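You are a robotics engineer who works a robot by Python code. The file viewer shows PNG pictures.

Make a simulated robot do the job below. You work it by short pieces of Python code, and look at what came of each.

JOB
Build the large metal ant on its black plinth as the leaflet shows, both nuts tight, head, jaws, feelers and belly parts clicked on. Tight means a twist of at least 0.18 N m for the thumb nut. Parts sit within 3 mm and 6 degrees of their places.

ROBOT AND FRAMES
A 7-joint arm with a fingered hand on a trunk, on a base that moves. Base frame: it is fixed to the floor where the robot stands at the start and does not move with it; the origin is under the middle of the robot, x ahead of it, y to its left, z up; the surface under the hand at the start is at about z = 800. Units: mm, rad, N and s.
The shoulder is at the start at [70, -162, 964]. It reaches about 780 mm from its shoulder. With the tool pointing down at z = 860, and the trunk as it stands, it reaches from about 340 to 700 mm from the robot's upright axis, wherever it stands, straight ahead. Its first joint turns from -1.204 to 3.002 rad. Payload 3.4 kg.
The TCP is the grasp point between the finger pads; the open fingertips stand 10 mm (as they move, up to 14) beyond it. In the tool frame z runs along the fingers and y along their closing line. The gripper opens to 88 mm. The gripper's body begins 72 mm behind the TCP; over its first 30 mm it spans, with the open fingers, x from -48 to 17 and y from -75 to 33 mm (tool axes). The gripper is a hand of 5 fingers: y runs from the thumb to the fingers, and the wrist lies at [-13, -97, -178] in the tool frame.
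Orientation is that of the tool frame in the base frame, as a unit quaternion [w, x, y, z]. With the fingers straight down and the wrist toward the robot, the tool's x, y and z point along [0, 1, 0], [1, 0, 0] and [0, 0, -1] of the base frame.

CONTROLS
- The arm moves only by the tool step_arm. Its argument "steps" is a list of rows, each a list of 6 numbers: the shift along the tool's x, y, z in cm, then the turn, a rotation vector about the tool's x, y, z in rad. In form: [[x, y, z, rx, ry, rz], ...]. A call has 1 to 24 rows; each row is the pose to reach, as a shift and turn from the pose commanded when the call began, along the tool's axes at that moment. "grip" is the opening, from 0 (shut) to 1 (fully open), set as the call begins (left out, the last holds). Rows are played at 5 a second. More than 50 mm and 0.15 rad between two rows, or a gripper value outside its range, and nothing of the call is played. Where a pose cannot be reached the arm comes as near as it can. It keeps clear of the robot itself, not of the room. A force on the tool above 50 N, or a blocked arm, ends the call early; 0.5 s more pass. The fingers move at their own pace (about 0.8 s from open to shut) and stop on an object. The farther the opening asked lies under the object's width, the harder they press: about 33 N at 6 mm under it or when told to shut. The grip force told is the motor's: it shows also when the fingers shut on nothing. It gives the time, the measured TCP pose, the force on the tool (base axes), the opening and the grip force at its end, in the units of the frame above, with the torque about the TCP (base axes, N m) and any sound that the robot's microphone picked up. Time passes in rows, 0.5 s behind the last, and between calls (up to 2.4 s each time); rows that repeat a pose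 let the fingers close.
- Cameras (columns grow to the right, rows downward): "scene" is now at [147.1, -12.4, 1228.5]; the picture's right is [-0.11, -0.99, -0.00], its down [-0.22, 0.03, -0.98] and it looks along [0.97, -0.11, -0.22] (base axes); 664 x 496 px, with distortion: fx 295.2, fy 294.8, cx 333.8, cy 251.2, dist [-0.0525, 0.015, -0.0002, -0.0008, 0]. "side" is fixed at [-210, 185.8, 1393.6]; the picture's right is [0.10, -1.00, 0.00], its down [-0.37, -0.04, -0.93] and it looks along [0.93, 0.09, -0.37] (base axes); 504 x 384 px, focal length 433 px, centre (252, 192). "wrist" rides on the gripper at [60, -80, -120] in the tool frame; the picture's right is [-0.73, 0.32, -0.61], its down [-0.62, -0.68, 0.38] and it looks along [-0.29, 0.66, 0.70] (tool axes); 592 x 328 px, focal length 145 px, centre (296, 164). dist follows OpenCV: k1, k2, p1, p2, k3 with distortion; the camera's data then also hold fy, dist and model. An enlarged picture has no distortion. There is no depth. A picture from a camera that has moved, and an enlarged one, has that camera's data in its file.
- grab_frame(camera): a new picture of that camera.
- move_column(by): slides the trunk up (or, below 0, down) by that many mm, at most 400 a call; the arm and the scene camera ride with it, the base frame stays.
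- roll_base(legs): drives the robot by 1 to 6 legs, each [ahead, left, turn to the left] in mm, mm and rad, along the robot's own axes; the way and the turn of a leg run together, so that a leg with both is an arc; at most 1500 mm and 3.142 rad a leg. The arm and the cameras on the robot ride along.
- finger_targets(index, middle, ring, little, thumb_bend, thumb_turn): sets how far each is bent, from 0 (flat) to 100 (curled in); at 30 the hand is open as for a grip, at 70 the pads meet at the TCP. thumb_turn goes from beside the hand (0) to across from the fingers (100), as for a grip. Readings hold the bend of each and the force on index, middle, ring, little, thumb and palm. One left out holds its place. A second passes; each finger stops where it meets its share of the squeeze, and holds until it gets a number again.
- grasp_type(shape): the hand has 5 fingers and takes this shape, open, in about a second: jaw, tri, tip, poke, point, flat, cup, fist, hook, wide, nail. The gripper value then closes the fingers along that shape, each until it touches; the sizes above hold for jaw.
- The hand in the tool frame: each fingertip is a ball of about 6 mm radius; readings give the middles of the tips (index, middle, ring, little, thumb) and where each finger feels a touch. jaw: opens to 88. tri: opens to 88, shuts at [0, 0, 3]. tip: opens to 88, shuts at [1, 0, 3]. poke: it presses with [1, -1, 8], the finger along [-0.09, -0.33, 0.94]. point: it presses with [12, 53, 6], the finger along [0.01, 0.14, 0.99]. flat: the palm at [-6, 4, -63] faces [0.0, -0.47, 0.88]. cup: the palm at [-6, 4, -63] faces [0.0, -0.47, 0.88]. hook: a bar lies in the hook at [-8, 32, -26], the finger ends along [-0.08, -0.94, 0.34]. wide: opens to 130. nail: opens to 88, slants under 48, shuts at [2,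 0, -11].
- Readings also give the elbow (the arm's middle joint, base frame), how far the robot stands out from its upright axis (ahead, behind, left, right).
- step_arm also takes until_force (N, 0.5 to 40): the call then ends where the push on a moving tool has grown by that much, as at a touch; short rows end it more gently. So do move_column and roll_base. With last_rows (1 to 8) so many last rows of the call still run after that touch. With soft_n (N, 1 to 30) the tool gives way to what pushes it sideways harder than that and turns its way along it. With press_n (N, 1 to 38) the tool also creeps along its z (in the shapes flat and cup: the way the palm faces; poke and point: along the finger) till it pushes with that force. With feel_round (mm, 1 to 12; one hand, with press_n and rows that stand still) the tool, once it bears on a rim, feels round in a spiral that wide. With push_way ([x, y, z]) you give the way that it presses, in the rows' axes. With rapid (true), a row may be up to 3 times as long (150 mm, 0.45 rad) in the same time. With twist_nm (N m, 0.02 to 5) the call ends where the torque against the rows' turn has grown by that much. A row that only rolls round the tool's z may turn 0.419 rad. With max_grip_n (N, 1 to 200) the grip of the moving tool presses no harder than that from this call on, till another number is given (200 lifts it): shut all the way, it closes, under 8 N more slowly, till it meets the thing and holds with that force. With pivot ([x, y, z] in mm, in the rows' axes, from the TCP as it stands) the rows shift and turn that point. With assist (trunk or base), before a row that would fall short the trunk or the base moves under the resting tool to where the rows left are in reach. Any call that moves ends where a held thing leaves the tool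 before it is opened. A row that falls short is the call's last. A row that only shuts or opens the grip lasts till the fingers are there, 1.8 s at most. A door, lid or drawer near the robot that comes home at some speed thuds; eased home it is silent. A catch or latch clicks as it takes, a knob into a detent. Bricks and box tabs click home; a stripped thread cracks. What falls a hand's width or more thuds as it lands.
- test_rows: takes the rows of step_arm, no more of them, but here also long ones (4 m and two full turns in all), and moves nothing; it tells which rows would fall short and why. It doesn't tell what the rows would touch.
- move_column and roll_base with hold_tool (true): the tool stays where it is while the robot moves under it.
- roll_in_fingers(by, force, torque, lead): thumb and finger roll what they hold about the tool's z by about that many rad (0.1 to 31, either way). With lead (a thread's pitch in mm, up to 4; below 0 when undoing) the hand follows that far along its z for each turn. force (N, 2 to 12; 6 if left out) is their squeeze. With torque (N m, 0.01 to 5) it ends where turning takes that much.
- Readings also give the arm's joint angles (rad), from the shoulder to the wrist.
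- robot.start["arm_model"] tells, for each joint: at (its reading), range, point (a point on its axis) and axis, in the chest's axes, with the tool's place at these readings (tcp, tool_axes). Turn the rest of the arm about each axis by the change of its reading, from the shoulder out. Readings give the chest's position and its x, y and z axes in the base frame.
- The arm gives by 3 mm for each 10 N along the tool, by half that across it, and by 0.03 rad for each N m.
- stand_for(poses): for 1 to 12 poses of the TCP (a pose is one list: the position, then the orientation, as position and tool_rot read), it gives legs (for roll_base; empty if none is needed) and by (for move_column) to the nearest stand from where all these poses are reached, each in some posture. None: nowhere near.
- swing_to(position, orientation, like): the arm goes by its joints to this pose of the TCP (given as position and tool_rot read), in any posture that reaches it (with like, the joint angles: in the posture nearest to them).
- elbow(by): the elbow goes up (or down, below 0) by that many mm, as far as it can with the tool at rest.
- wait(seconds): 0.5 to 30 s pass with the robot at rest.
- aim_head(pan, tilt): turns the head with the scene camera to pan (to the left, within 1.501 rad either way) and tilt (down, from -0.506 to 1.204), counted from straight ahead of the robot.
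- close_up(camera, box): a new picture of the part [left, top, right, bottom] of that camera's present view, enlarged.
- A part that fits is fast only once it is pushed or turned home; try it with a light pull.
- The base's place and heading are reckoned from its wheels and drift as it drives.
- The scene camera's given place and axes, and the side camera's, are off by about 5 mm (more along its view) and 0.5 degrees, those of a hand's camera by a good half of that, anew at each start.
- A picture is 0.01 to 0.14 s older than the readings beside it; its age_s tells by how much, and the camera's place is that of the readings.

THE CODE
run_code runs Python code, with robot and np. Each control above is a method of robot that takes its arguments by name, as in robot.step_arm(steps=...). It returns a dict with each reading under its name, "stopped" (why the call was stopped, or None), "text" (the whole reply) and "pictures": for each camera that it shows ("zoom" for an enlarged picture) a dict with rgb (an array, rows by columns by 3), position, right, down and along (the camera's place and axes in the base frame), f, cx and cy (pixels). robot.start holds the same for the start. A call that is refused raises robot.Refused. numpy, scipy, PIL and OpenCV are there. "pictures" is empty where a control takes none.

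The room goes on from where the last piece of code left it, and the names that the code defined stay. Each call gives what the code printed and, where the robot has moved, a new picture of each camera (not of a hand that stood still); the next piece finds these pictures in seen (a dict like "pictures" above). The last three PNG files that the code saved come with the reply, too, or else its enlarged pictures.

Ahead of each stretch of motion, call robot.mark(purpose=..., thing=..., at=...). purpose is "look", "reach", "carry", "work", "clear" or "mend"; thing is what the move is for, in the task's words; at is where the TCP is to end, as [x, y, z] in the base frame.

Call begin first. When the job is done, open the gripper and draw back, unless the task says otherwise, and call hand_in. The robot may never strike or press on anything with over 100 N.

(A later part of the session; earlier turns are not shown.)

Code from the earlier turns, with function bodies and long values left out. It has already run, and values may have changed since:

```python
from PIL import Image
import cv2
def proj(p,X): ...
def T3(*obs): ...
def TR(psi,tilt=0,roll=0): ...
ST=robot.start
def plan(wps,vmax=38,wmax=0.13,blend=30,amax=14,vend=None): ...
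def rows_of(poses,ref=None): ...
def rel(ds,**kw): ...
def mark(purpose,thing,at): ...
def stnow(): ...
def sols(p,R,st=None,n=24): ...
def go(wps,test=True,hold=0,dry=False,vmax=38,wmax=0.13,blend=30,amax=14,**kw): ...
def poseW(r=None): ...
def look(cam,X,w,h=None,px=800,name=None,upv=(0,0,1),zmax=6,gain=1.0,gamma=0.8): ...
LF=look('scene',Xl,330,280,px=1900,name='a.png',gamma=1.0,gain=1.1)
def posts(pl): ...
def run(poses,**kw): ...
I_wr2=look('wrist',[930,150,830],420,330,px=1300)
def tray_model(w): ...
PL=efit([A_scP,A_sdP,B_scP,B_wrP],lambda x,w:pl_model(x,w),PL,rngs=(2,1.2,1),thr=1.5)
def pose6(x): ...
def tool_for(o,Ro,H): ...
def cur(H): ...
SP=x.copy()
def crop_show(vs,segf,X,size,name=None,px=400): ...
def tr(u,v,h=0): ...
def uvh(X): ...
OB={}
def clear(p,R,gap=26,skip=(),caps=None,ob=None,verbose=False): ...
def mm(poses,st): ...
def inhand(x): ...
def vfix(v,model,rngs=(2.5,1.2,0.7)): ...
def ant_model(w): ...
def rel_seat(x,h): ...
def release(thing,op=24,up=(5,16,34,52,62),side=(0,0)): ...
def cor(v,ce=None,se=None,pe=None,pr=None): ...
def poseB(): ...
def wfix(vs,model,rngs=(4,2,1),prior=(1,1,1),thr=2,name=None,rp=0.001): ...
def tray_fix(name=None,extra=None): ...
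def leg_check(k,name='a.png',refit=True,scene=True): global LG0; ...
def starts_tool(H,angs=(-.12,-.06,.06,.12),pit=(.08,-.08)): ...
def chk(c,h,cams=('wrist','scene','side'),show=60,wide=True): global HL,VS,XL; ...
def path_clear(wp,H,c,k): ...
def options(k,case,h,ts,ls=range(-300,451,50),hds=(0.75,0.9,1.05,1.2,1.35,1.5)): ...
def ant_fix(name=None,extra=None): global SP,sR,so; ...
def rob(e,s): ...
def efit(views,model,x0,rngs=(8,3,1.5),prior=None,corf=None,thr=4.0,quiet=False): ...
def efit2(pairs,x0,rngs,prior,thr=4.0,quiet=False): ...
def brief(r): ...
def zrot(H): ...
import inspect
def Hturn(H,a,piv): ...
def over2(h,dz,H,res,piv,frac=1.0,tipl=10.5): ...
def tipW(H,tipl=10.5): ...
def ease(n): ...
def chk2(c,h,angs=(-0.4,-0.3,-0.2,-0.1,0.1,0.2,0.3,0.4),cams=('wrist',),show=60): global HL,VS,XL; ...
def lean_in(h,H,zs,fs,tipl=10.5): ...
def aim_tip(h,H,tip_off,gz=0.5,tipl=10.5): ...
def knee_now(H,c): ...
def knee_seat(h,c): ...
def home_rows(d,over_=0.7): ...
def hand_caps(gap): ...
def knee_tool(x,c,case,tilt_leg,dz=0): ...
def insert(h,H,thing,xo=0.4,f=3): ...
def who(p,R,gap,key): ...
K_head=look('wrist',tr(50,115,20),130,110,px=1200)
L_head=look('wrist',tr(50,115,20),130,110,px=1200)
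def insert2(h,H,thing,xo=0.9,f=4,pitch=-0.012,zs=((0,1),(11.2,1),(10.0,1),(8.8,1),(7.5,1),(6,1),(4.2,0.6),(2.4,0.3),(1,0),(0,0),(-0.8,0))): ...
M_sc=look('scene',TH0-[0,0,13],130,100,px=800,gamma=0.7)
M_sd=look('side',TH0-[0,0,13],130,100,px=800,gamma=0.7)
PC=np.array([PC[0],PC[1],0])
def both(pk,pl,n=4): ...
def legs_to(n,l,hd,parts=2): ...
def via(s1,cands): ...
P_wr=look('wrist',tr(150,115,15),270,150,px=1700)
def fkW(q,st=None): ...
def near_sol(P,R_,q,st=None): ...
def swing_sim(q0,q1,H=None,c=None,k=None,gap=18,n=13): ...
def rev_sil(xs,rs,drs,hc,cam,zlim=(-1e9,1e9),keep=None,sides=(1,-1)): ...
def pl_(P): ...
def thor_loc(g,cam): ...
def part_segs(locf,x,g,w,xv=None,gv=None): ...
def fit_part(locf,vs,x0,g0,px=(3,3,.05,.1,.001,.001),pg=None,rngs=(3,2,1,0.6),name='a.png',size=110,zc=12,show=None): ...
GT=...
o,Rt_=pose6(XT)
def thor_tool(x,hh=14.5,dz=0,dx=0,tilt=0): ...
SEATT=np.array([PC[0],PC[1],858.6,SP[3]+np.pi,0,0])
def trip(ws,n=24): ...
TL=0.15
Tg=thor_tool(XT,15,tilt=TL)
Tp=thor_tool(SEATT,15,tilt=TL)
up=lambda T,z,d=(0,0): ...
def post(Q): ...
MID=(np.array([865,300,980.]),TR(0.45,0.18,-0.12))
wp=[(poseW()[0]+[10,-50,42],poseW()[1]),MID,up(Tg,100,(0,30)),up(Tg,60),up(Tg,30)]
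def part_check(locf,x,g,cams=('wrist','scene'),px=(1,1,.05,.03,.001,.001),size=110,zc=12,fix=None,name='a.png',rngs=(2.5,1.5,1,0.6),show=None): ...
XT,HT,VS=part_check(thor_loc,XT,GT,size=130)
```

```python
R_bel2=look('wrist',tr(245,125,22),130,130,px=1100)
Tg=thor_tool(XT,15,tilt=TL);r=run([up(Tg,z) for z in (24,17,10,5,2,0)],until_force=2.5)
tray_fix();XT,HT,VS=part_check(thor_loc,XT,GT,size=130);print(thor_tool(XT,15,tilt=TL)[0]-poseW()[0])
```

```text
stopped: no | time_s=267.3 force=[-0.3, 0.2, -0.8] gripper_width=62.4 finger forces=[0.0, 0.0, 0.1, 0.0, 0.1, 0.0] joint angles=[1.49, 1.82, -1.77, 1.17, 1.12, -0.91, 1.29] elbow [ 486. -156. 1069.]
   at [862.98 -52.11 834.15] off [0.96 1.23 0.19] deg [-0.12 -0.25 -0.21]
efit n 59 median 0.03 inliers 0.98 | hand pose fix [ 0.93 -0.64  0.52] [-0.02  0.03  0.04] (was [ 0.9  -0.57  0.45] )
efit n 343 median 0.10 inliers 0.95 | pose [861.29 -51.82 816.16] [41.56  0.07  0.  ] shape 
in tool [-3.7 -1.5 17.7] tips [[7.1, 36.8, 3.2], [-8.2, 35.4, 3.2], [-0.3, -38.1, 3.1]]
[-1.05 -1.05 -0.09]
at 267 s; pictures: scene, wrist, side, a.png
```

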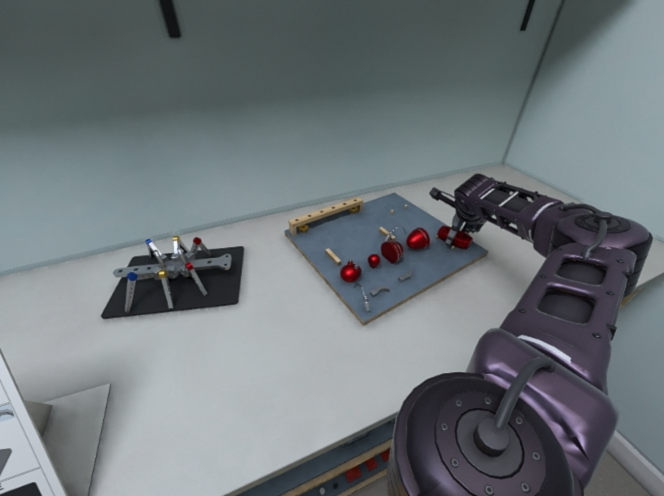

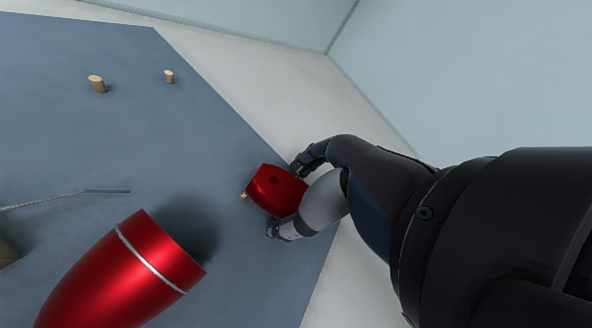

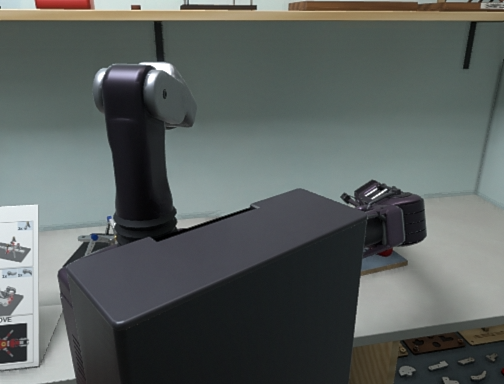

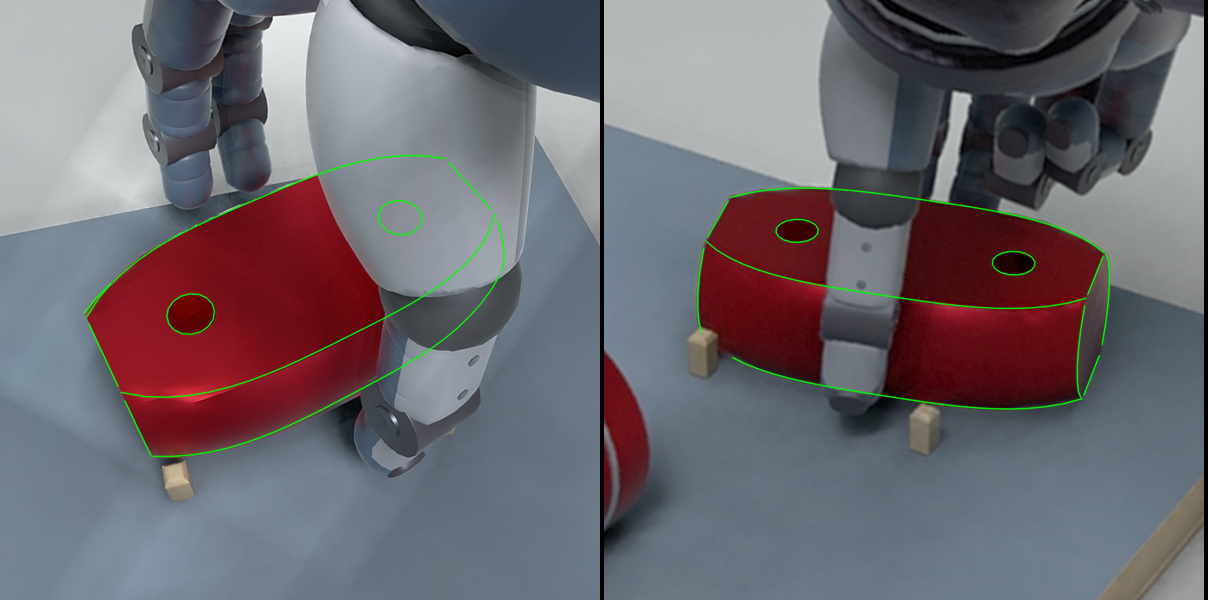

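```python
print(OB['posts'],who(*thor_tool(SEATT,15,tilt=TL),52,'posts'),who(*thor_tool(SEATT,15,tilt=0),52,'posts'))
assert who(*thor_tool(SEATT,15,tilt=TL),52,'posts')[0][0]>1
d=np.array([-0.7,-0.7,0]);r=rel([d]*5,grip=0,max_grip_n=18)
XT2,HT,VS=part_check(thor_loc,XT,GT,px=(3,3,1,.1,.1,.1),size=130)
```

```text
[(array([806.87, 606.81, 847.12]), array([806.87, 606.81, 890.12]), 4), (array([804.99, 654.77, 847.12]), array([804.99, 654.77, 890.12]), 4)] [(8.0, 10, [-23, 8, -35], 8.5), (9.0, 9, [-21, -6, -49], 7.5), (16.7, 13, [-35, 5, -42], 8.5)] [(11.1, 10, [-23, 8, -35], 8.5), (12.1, 9, [-21, -6, -49], 7.5), (18.7, 13, [-35, 5, -42], 8.5)]
stopped: no | time_s=268.8 force=[-0.8, 0.1, 0.7] gripper_width=40.2 finger forces=[5.2, 5.4, 0.0, 0.1, 10.9, 0.0] joint angles=[1.49, 1.83, -1.77, 1.17, 1.12, -0.91, 1.29] elbow [ 489. -153. 1070.]
   > mean force: [0.12, 0.03, 0.08]
   > touch: [[7.4, 21.1, 3.9], [-8.0, 20.6, 3.4], -, -, [0.1, -25.3, 2.6]]
   at [863.05 -52.07 834.09]
efit n 305 median 0.08 inliers 0.89 | pose [860.43 -51.12 816.4 ] [40.71  0.28 -0.26] shape 
in tool [-4.  -2.5 17.3] tips [[6.7, 24.1, 3.2], [-8.5, 25.3, 2.5], [-0.3, -29.3, 2.4]]
at 269 s; pictures: scene, wrist, side, a.png
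```

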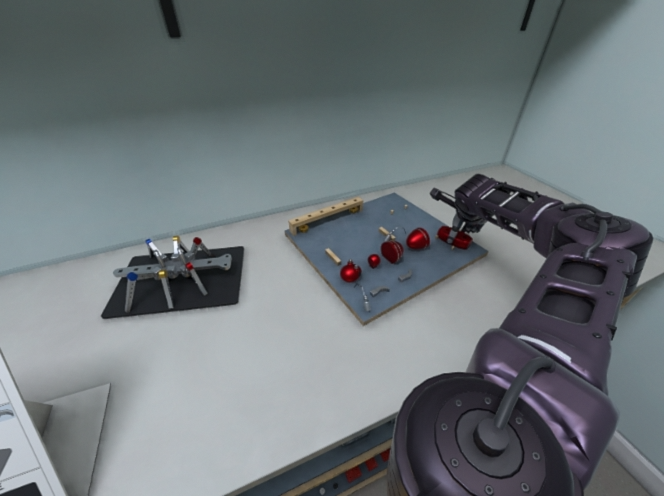

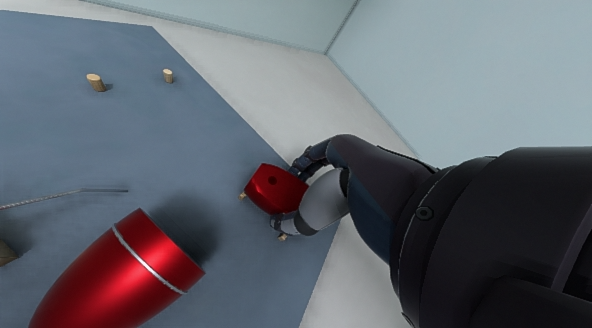

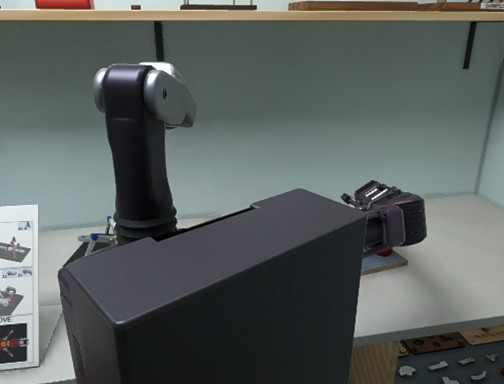

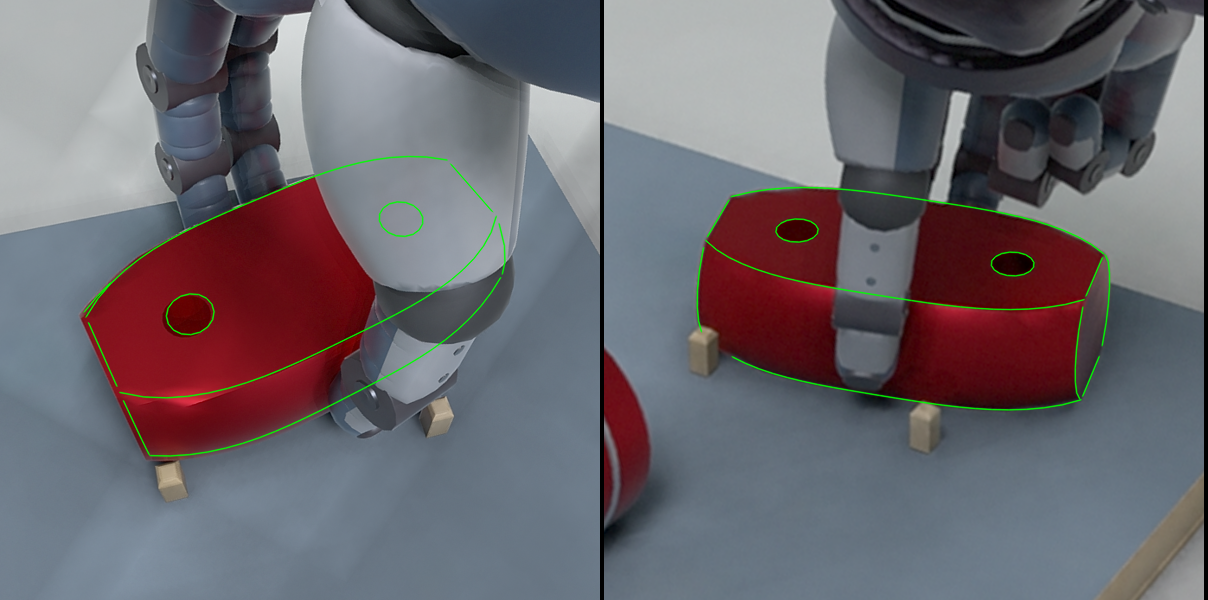

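```python
def overT(zb,H,dxy=(0,0,0)):
    o,R_=pose6(SEATT);return tool_for(np.array([o[0],o[1],zb])+R_@np.array(dxy,float),R_,H)
p,R=poseW();T=overT(908,HT)
wp=[(p+[0,0,105],R),(MID[0]+[0,0,5],MID[1]),up(T,50,(5,-70)),up(T,22),T]
print(min(clear(*a,52,skip=('thorax','pin463','pin150')) for a in plan(wp)[3:]),len(plan(wp,40,.13,22,10)));go(wp+[overT(858,HT)],dry=True,blend=22,vmax=42,amax=11)
mark('carry','thorax',overT(858.6,HT)[0]);r=go(wp,blend=22,vmax=40,amax=10)
def thor_chk(cams=('wrist','scene'),show=100):
    global XT,HT,VS
    ant_fix();XT,HT,VS=part_check(thor_loc,cur(HT),GT,cams=cams,px=(3,3,3,.1,.1,.1),size=130,fix=ant_model,rngs=(4,2.5,1.5,1,0.6),show=show)
    o,R_=pose6(XT)
    for s,P in zip((1,-1),sorted(posts(PL),key=lambda a:-a[1])):
        print('hole bottom - post',np.round(o+R_@[24*s,0,0]-[P[0],P[1],893.5],2),end=' ')
    print('yaw,pitch,roll',np.round(np.degrees([(XT[3]-PL[3]*0-SEATT[3]+np.pi)%(2*np.pi)-np.pi,XT[4],XT[5]]),2))
print(posts(PL),PL,SEATT);thor_chk()
```

```text
[(34.3, 'posts')] 25
26 every row is in reach
stopped: no | time_s=275.2 force=[0.4, -0.7, -1.8] gripper_width=36.0 finger forces=[7.2, 8.8, 0.0, 0.0, 16.1, 0.1] joint angles=[1.77, 0.56, -1.89, 1.11, 1.2, -1.18, 1.47] elbow [ 691.  151. 1121.]
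   > touch: [[7.3, 20.5, 4.0], [-6.8, 21.5, 4.5], -, -, [-0.7, -23.6, 3.3]]
   at [807.99 631.67 924.98] off [-0.31 -0.8  -0.71] deg [ 0.06 -0.05 -0.07]
(array([804.74, 655.04, 808.83]), array([806.98, 607.09, 808.83])) [805.86 631.07  -1.52 279.3  194.05 808.83] [805.86 631.07 858.6    1.62   0.     0.  ]
efit n 432 median 0.06 inliers 0.96 | hand fix [-0.77 -0.22 -0.95] [ 0.02  0.03 -0.11] spine moved [-0.39 -0.03] -0.08
view fixes [[-0.2, -0.16]]
efit n 355 median 0.10 inliers 0.96 | pose [804.84 631.92 905.88] [93.97 -1.52 -0.01] shape 
in tool [-2.7 -2.6 18.2] tips [[8.1, 23.8, 2.9], [-7.3, 24.3, 3.0], [-0.9, -27.8, 2.4]]
hole bottom - post [-1.55  0.81 13.01] hole bottom - post [-0.47  0.89 11.74] yaw,pitch,roll [ 1.15 -1.52 -0.01]
at 275 s; pictures: scene, wrist, side, a.png
```

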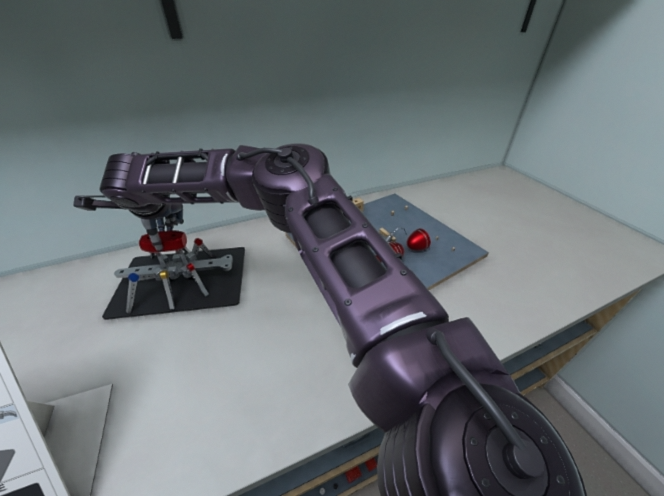

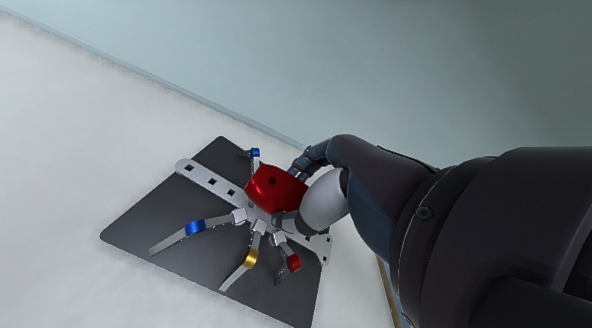

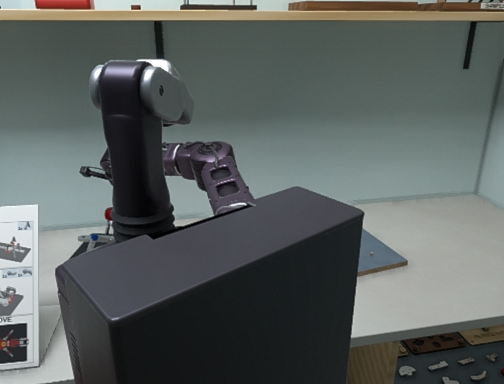

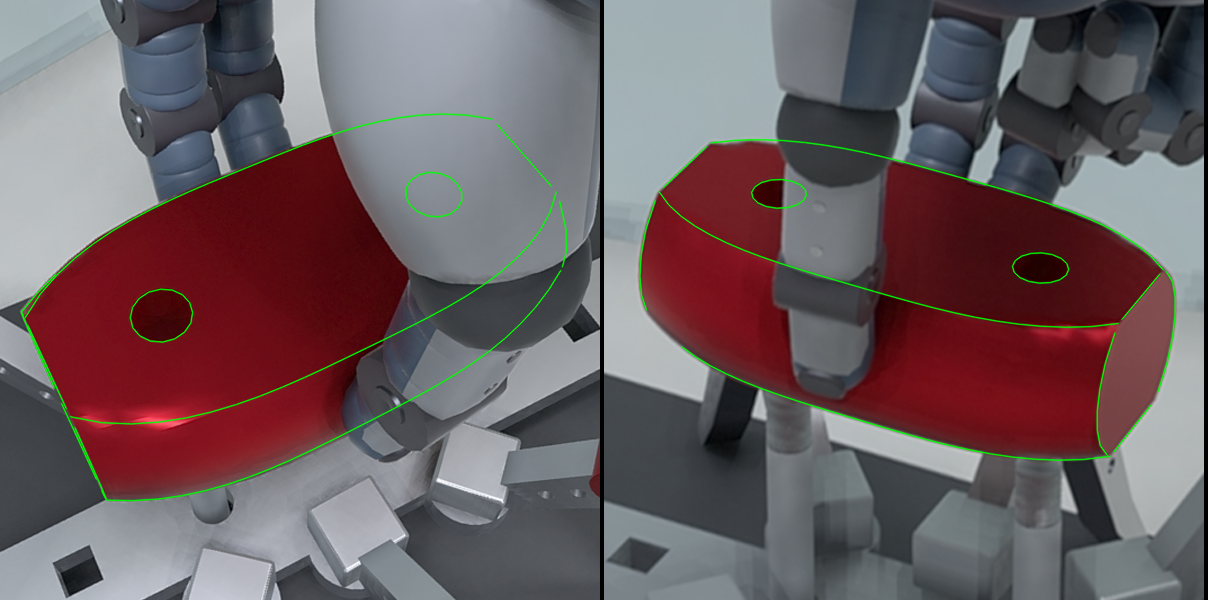

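```python
SEATT[3]=PL[2]+np.pi
r=go([overT(895.8,HT)],amax=5,vmax=10,wmax=0.05);thor_chk()
```

```text
stopped: no | time_s=276.3 force=[0.4, -1.3, -1.5] gripper_width=36.0 finger forces=[7.7, 8.7, 0.1, 0.0, 16.5, 0.1] joint angles=[1.75, 0.53, -1.9, 1.07, 1.19, -1.19, 1.48] elbow [ 692.  157. 1116.]
   > touch: [[7.2, 21.3, 3.8], [-6.4, 20.5, 4.4], -, -, [-0.2, -24.3, 2.7]]
   at [808.77 632.92 914.34] off [0.31 1.49 0.16] deg [ 0.01 -0.1  -0.18]
efit n 432 median 0.05 inliers 0.96 | hand fix [ 0.22 -0.62 -0.62] [ 0.06 -0.04  0.01] spine moved [-0.09  0.01] -0.02
view fixes [[-0.21, -0.1]]
efit n 356 median 0.10 inliers 0.95 | pose [806.02 632.59 895.4 ] [91.91 -0.12 -0.09] shape 
in tool [-2.4 -2.5 18.2] tips [[8.1, 23.8, 2.9], [-7.2, 23.3, 2.7], [0.4, -28.0, 1.4]]
hole bottom - post [0.48 1.54 1.96] hole bottom - post [-0.16  1.51  1.85] yaw,pitch,roll [-0.77 -0.12 -0.09]
at 276 s; pictures: scene, wrist, side, a.png
```

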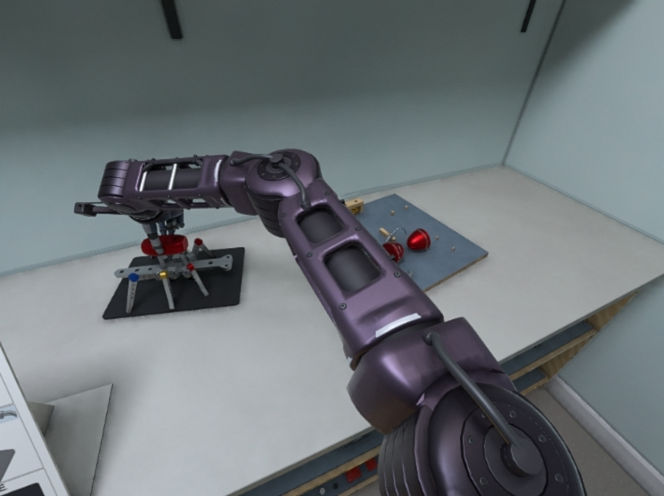

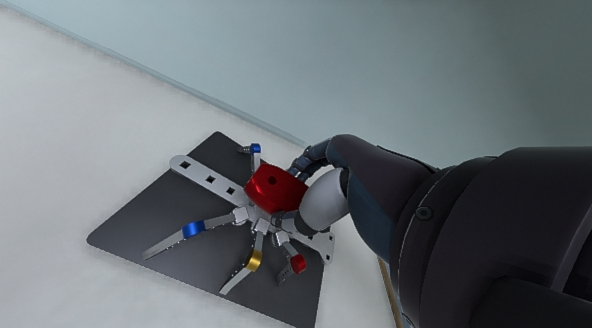

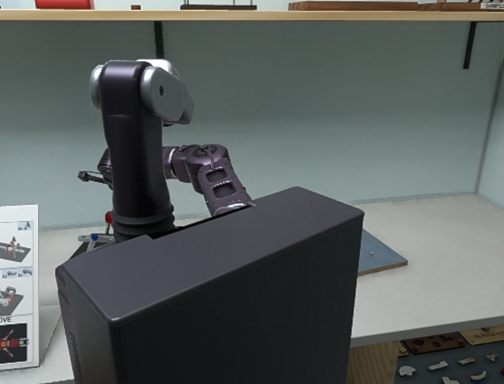

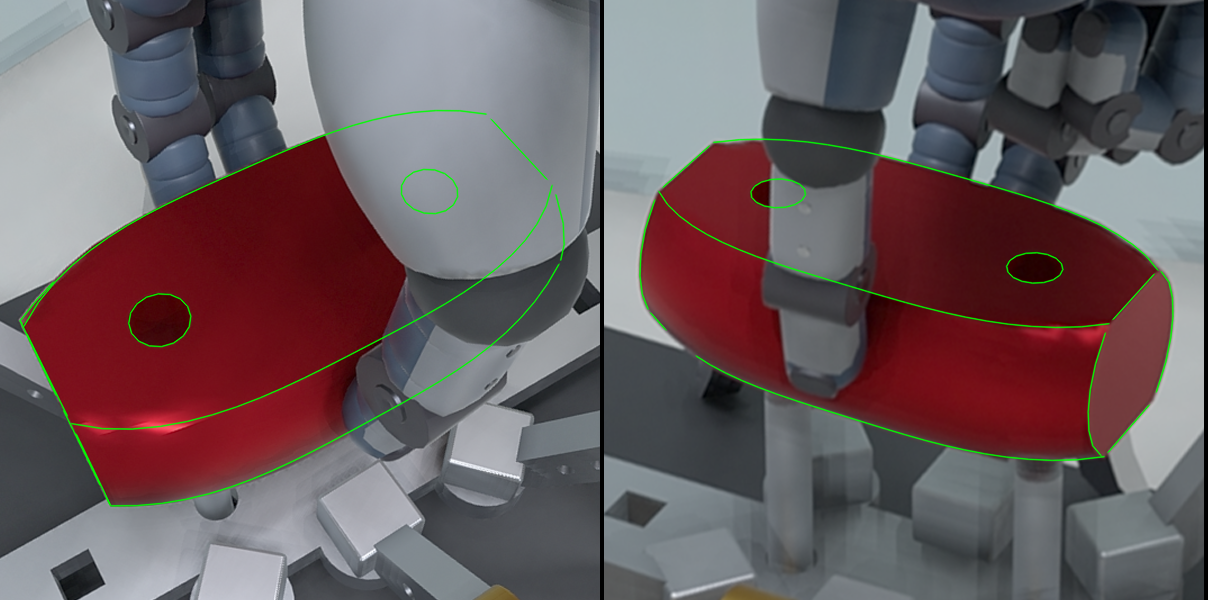

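```python
mark('work','thorax',overT(858.6,HT)[0])
r=run([overT(z,HT) for z in (895.2,894.5,893.2,891.5,889.5,886.5,882.5,878,873.5,869,865,862,860,858.6,857.8)],until_force=4);thor_chk()
```

```text
stopped: stopped in row 9: the force on the tool  | time_s=278.6 force=[0.7, -0.1, 1.2] gripper_width=36.0 finger forces=[8.0, 9.0, 0.0, 0.0, 16.2, 0.0] joint angles=[1.73, 0.54, -1.89, 1.09, 1.17, -1.17, 1.49] elbow [ 691.  154. 1110.]
   > touch: [[7.2, 20.7, 4.4], [-7.4, 20.7, 3.9], -, -, [-0.8, -24.8, 2.8]]
   at [808.36 631.79 901.41] off [-0.05  0.56 25.24] deg [0.03 0.15 0.09]
efit n 442 median 0.05 inliers 0.95 | hand fix [-1.12 -0.72 -0.56] [ 0.06 -0.13 -0.07] spine moved [0.02 0.01] 0.02
view fixes [[-0.17, -0.06]]
efit n 332 median 0.10 inliers 0.95 | pose [804.65 631.15 881.83] [92.53  0.12 -0.17] shape 
in tool [-2.4 -2.4 18.6] tips [[8.1, 23.8, 2.9], [-7.2, 23.3, 2.7], [0.4, -28.0, 1.4]]
hole bottom - post [ -1.15   0.09 -11.72] hole bottom - post [ -1.27   0.08 -11.62] yaw,pitch,roll [-0.14  0.12 -0.17]
at 279 s; pictures: scene, wrist, side, a.png
```

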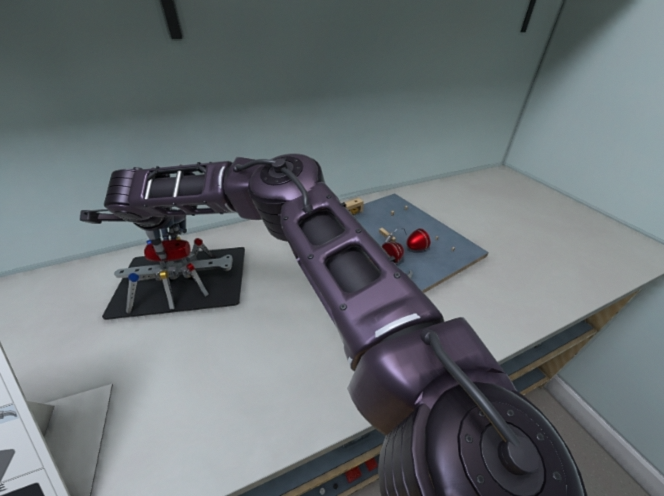

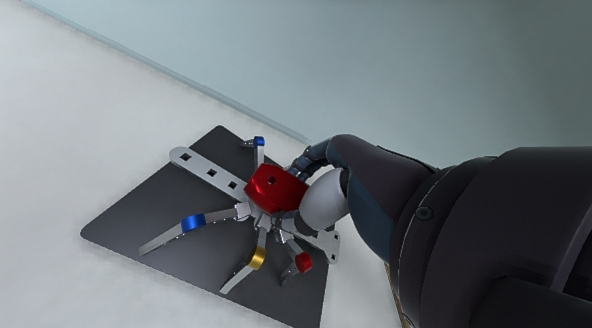

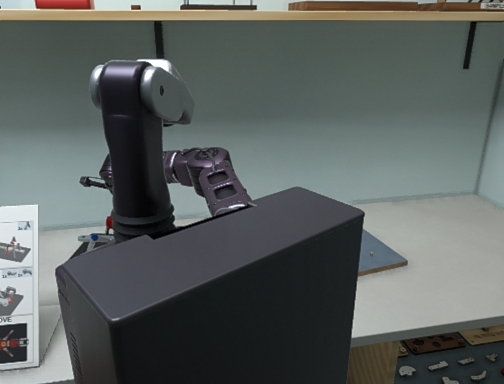

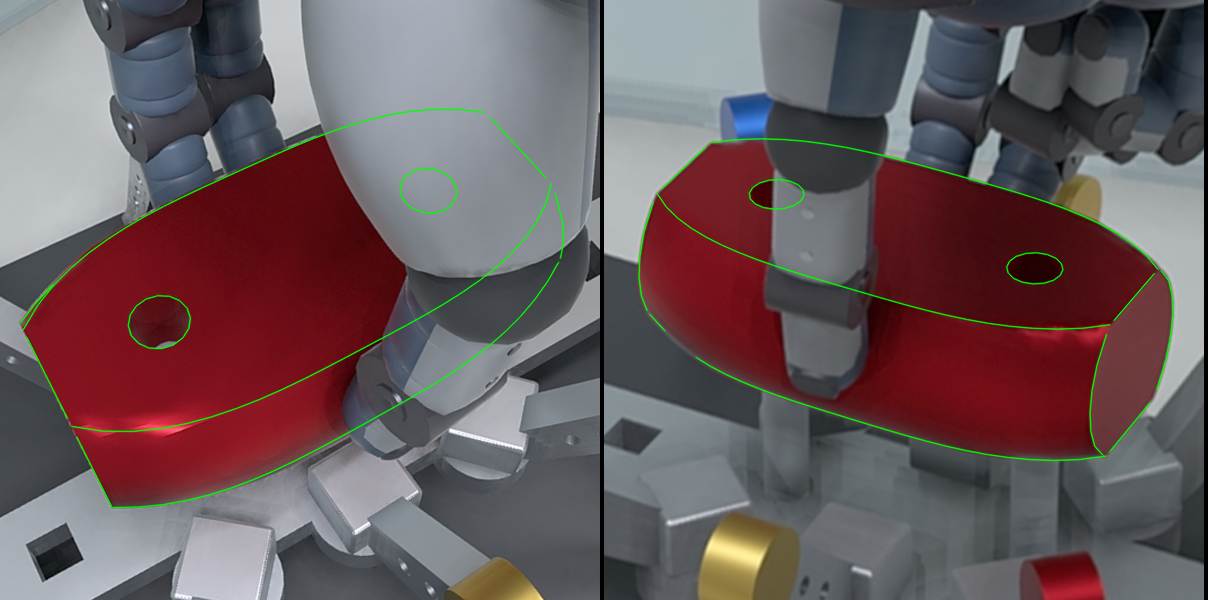

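```python
r=run([overT(z,HT) for z in (882.2,882,881,879.5,877.5,874.5,871,867.5,864.5,862,860,858.6,857.8)],until_force=4);thor_chk()
```

```text
stopped: stopped in row 13: the force on the tool | time_s=282.0 force=[-0.7, 0.6, 0.3] gripper_width=35.7 finger forces=[7.5, 8.4, 0.0, 0.0, 16.6, 0.0] joint angles=[1.68, 0.53, -1.89, 1.07, 1.15, -1.14, 1.5] elbow [ 694.  159. 1096.]
   > touch: [[6.9, 20.3, 3.3], [-6.3, 21.4, 4.3], -, -, [0.5, -25.0, 2.9]]
   at [809.58 632.25 878.77] off [1.27 1.13 2.27] deg [-0.16 -0.06 -0.04]
efit n 427 median 0.05 inliers 0.96 | hand fix [ 0.27 -0.25 -1.35] [ 0.05 -0.09 -0.06] spine moved [0.03 0.01] -0.04
view fixes [[-0.23, -0.15]]
efit n 318 median 0.12 inliers 0.92 | pose [806.25 631.56 859.39] [92.49  0.03 -0.53] shape 
in tool [-2.4 -2.6 19. ] tips [[8.5, 23.0, 2.8], [-7.2, 23.3, 2.7], [0.4, -28.0, 1.4]]
hole bottom - post [  0.47   0.5  -34.12] hole bottom - post [  0.31   0.49 -34.09] yaw,pitch,roll [-0.19  0.03 -0.53]
at 282 s; pictures: scene, wrist, side, a.png
```

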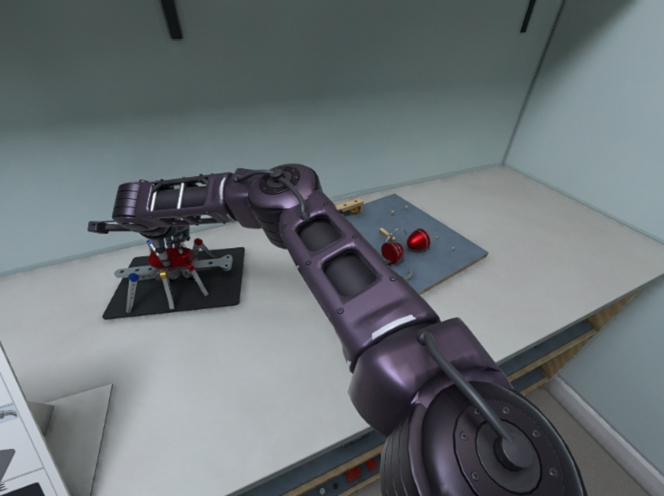

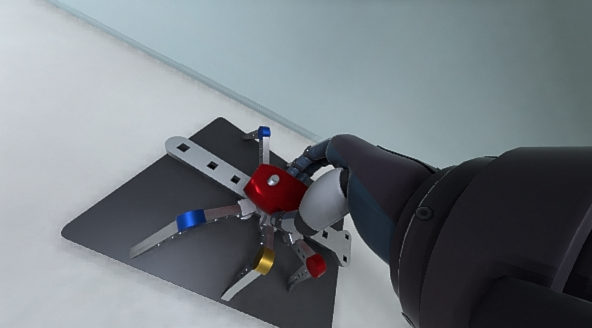

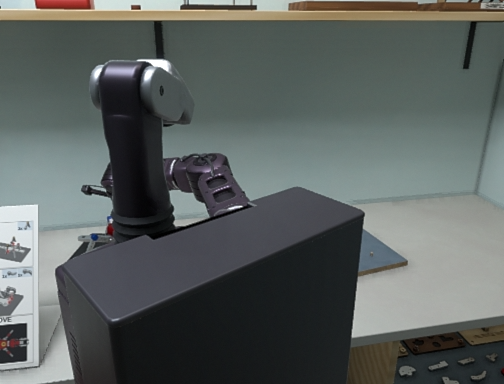

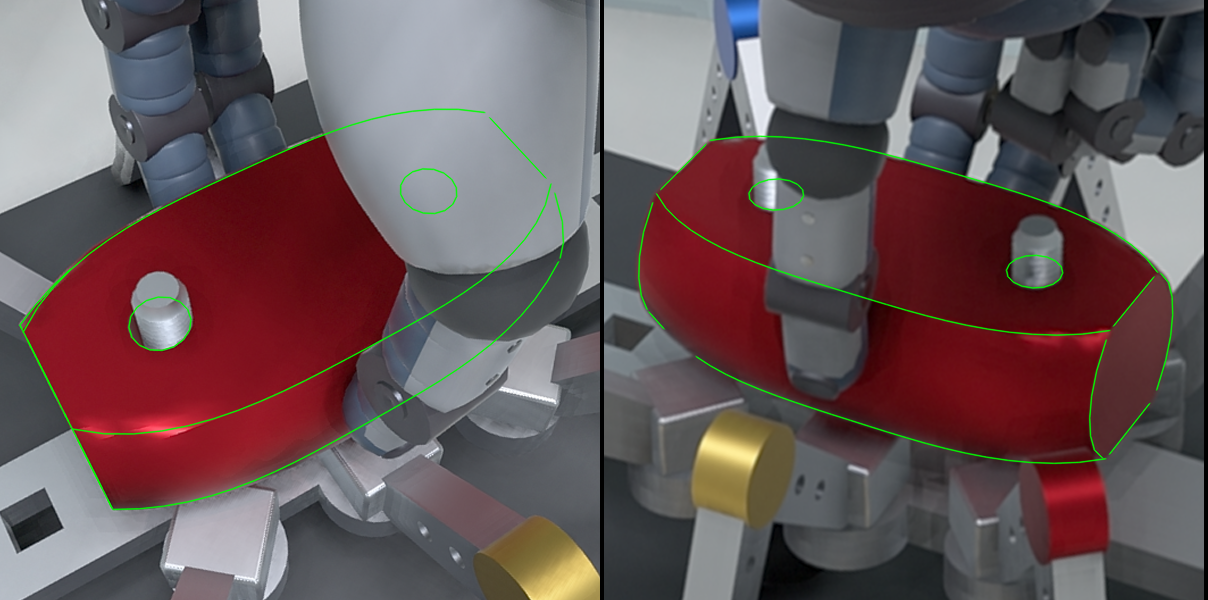

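```python
release('thorax',op=50,up=(4,14,30,48,58))
ant_fix();XT,_,VS=part_check(thor_loc,XT,GT,px=(1,1,1,.03,.03,.03),size=130,fix=ant_model,show=100)
o,R_=pose6(XT);OB['thorax']=[(o+R_@[-28,s,13],o+R_@[28,s,13],14) for s in (-9,9)];PZ=(887,890)
```

```text
stopped: no | time_s=284.4 force=[0.8, 0.6, -0.2] gripper_width=49.4 finger forces=[0.0, 0.0, 0.0, 0.1, 0.0, 0.1] joint angles=[1.77, 0.53, -1.84, 1.06, 1.19, -1.23, 1.42] elbow [ 690.  157. 1119.]
   at [811.44 632.11 935.67]
efit n 464 median 0.05 inliers 0.96 | hand fix [-1.37 -0.61  0.4 ] [-0.01 -0.13 -0.08] spine moved [ 0.02 -0.01] 0.02
view fixes [[-0.22, -0.16]]
efit n 418 median 0.15 inliers 0.90 | pose [806.19 631.55 859.35] [92.6   0.12 -0.16] shape 
in tool [-10.2  -3.1  76.3] tips [[6.8, 31.4, 2.8], [-7.4, 30.9, 2.5], [-0.5, -32.4, 1.8]]
at 284 s; pictures: scene, wrist, side, a.png
```

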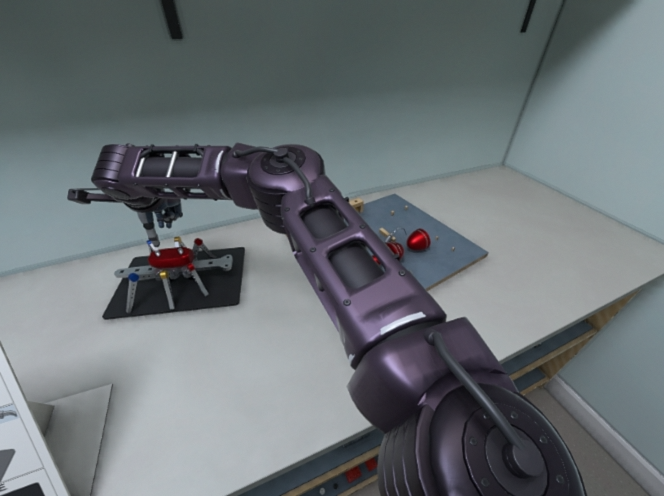

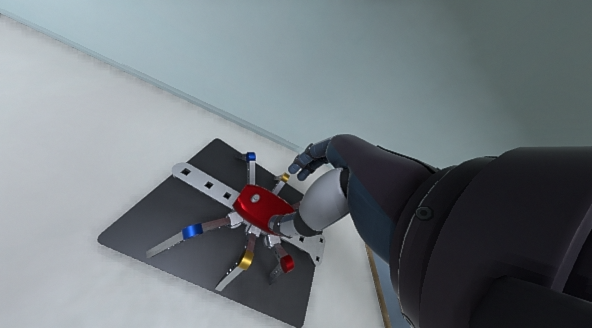

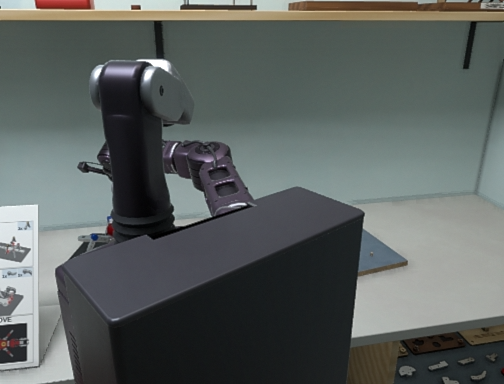

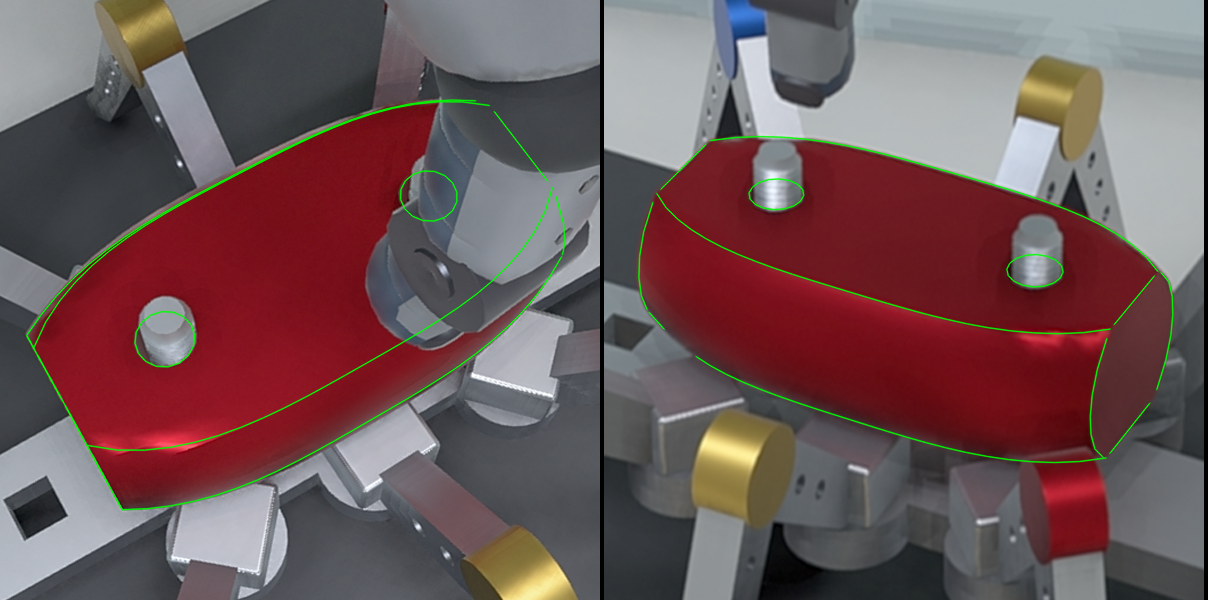

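```python
n1=tr(44.2,329,7);n2=tr(214.1,333.3,7)
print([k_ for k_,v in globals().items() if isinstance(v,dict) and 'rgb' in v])
ims=[]
for X in (n1,n2):
    row=[]
    for nm,v in list(globals().items()):
        if isinstance(v,dict) and 'rgb' in v and 'Rb' in v and len(nm)>2:
            try:
                w=cor(v);uv=proj(w,X)[0];D=np.linalg.norm(X-w['position'])
                if (X-w['position'])@w['along']>0 and 30<uv[0]<v['rgb'].shape[1]-30 and 30<uv[1]<v['rgb'].shape[0]-30 and v['rgb'][int(uv[1]),int(uv[0])].sum()>10:
                    row.append((min(v['f'],145*6 if v['cam']=='wrist' else 295*6)/D,nm,v))
            except Exception as e: pass
    row.sort(key=lambda a:-a[0]);print([(round(a[0],1),a[1]) for a in row[:8]])
    ims.append(np.hstack([crop_show([a[2]],lambda w:[],X+[0,0,8],70,px=370) for a in row[:5]]))
W_=max(i.shape[1] for i in ims);Image.fromarray(np.vstack([np.pad(i,((0,0),(0,W_-i.shape[1]),(0,0))) for i in ims])).save('a.png')
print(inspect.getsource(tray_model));print(OB['rack'])
```

```text
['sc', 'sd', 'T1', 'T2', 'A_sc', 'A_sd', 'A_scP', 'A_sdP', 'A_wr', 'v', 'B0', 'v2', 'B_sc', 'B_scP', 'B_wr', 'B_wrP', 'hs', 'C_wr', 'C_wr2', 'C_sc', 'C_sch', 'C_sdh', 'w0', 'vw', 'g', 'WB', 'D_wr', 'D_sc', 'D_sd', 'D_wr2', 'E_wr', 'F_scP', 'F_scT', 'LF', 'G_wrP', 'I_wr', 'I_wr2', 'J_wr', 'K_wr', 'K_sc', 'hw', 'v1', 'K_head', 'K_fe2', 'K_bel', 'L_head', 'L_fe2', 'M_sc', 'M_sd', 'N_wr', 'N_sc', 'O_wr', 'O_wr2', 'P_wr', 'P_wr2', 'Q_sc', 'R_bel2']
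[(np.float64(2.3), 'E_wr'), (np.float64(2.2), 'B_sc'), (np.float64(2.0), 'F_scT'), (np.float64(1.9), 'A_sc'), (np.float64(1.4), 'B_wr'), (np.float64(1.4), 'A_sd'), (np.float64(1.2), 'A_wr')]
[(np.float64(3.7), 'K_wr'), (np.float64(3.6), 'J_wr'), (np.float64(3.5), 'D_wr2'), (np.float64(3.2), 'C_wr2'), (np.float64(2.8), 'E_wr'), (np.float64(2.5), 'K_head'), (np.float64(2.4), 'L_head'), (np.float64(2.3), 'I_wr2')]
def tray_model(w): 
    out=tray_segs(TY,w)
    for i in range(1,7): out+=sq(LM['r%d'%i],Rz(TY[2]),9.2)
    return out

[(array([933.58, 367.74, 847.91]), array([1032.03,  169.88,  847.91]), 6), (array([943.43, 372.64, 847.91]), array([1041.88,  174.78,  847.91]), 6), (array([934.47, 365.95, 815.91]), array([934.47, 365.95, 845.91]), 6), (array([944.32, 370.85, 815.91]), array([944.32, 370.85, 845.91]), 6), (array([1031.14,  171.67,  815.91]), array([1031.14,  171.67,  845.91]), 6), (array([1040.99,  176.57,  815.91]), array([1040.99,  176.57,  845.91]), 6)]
at 284 s; pictures: a.png
```

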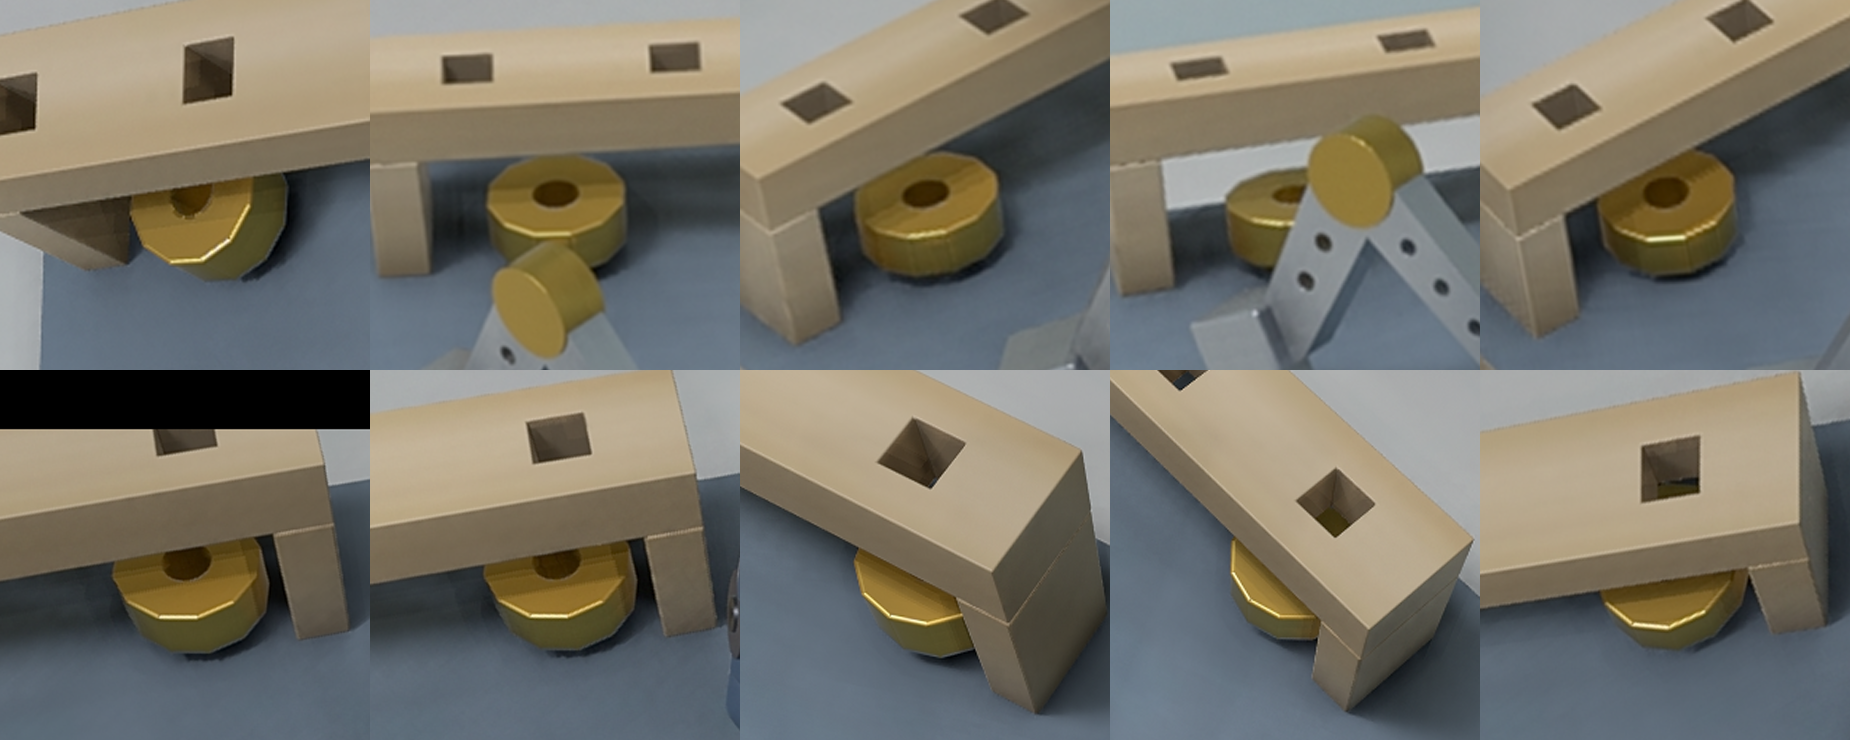

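```python
im=np.hstack([crop_show([v],lambda w:[],n2+[0,0,3],48,px=600) for v in (K_head,L_head,P_wr if False else I_wr2)])
im=(255*(im/255.)**0.75).astype(np.uint8)
lf=LF['rgb'];s=lf.shape[1]/1700
c1=cv2.resize(lf[int(470*s):int(600*s),int(790*s):int(920*s)],(600,600),interpolation=cv2.INTER_CUBIC)
c2=cv2.resize(lf[int(520*s):int(720*s),int(650*s):int(850*s)],(600,600),interpolation=cv2.INTER_CUBIC)
c3=cv2.resize(lf[int(740*s):int(900*s),int(610*s):int(770*s)],(600,600),interpolation=cv2.INTER_CUBIC)
Image.fromarray(np.vstack([im,np.hstack([c1,c2,c3])])).save('a.png')
```

```text
at 284 s; pictures: a.png
```

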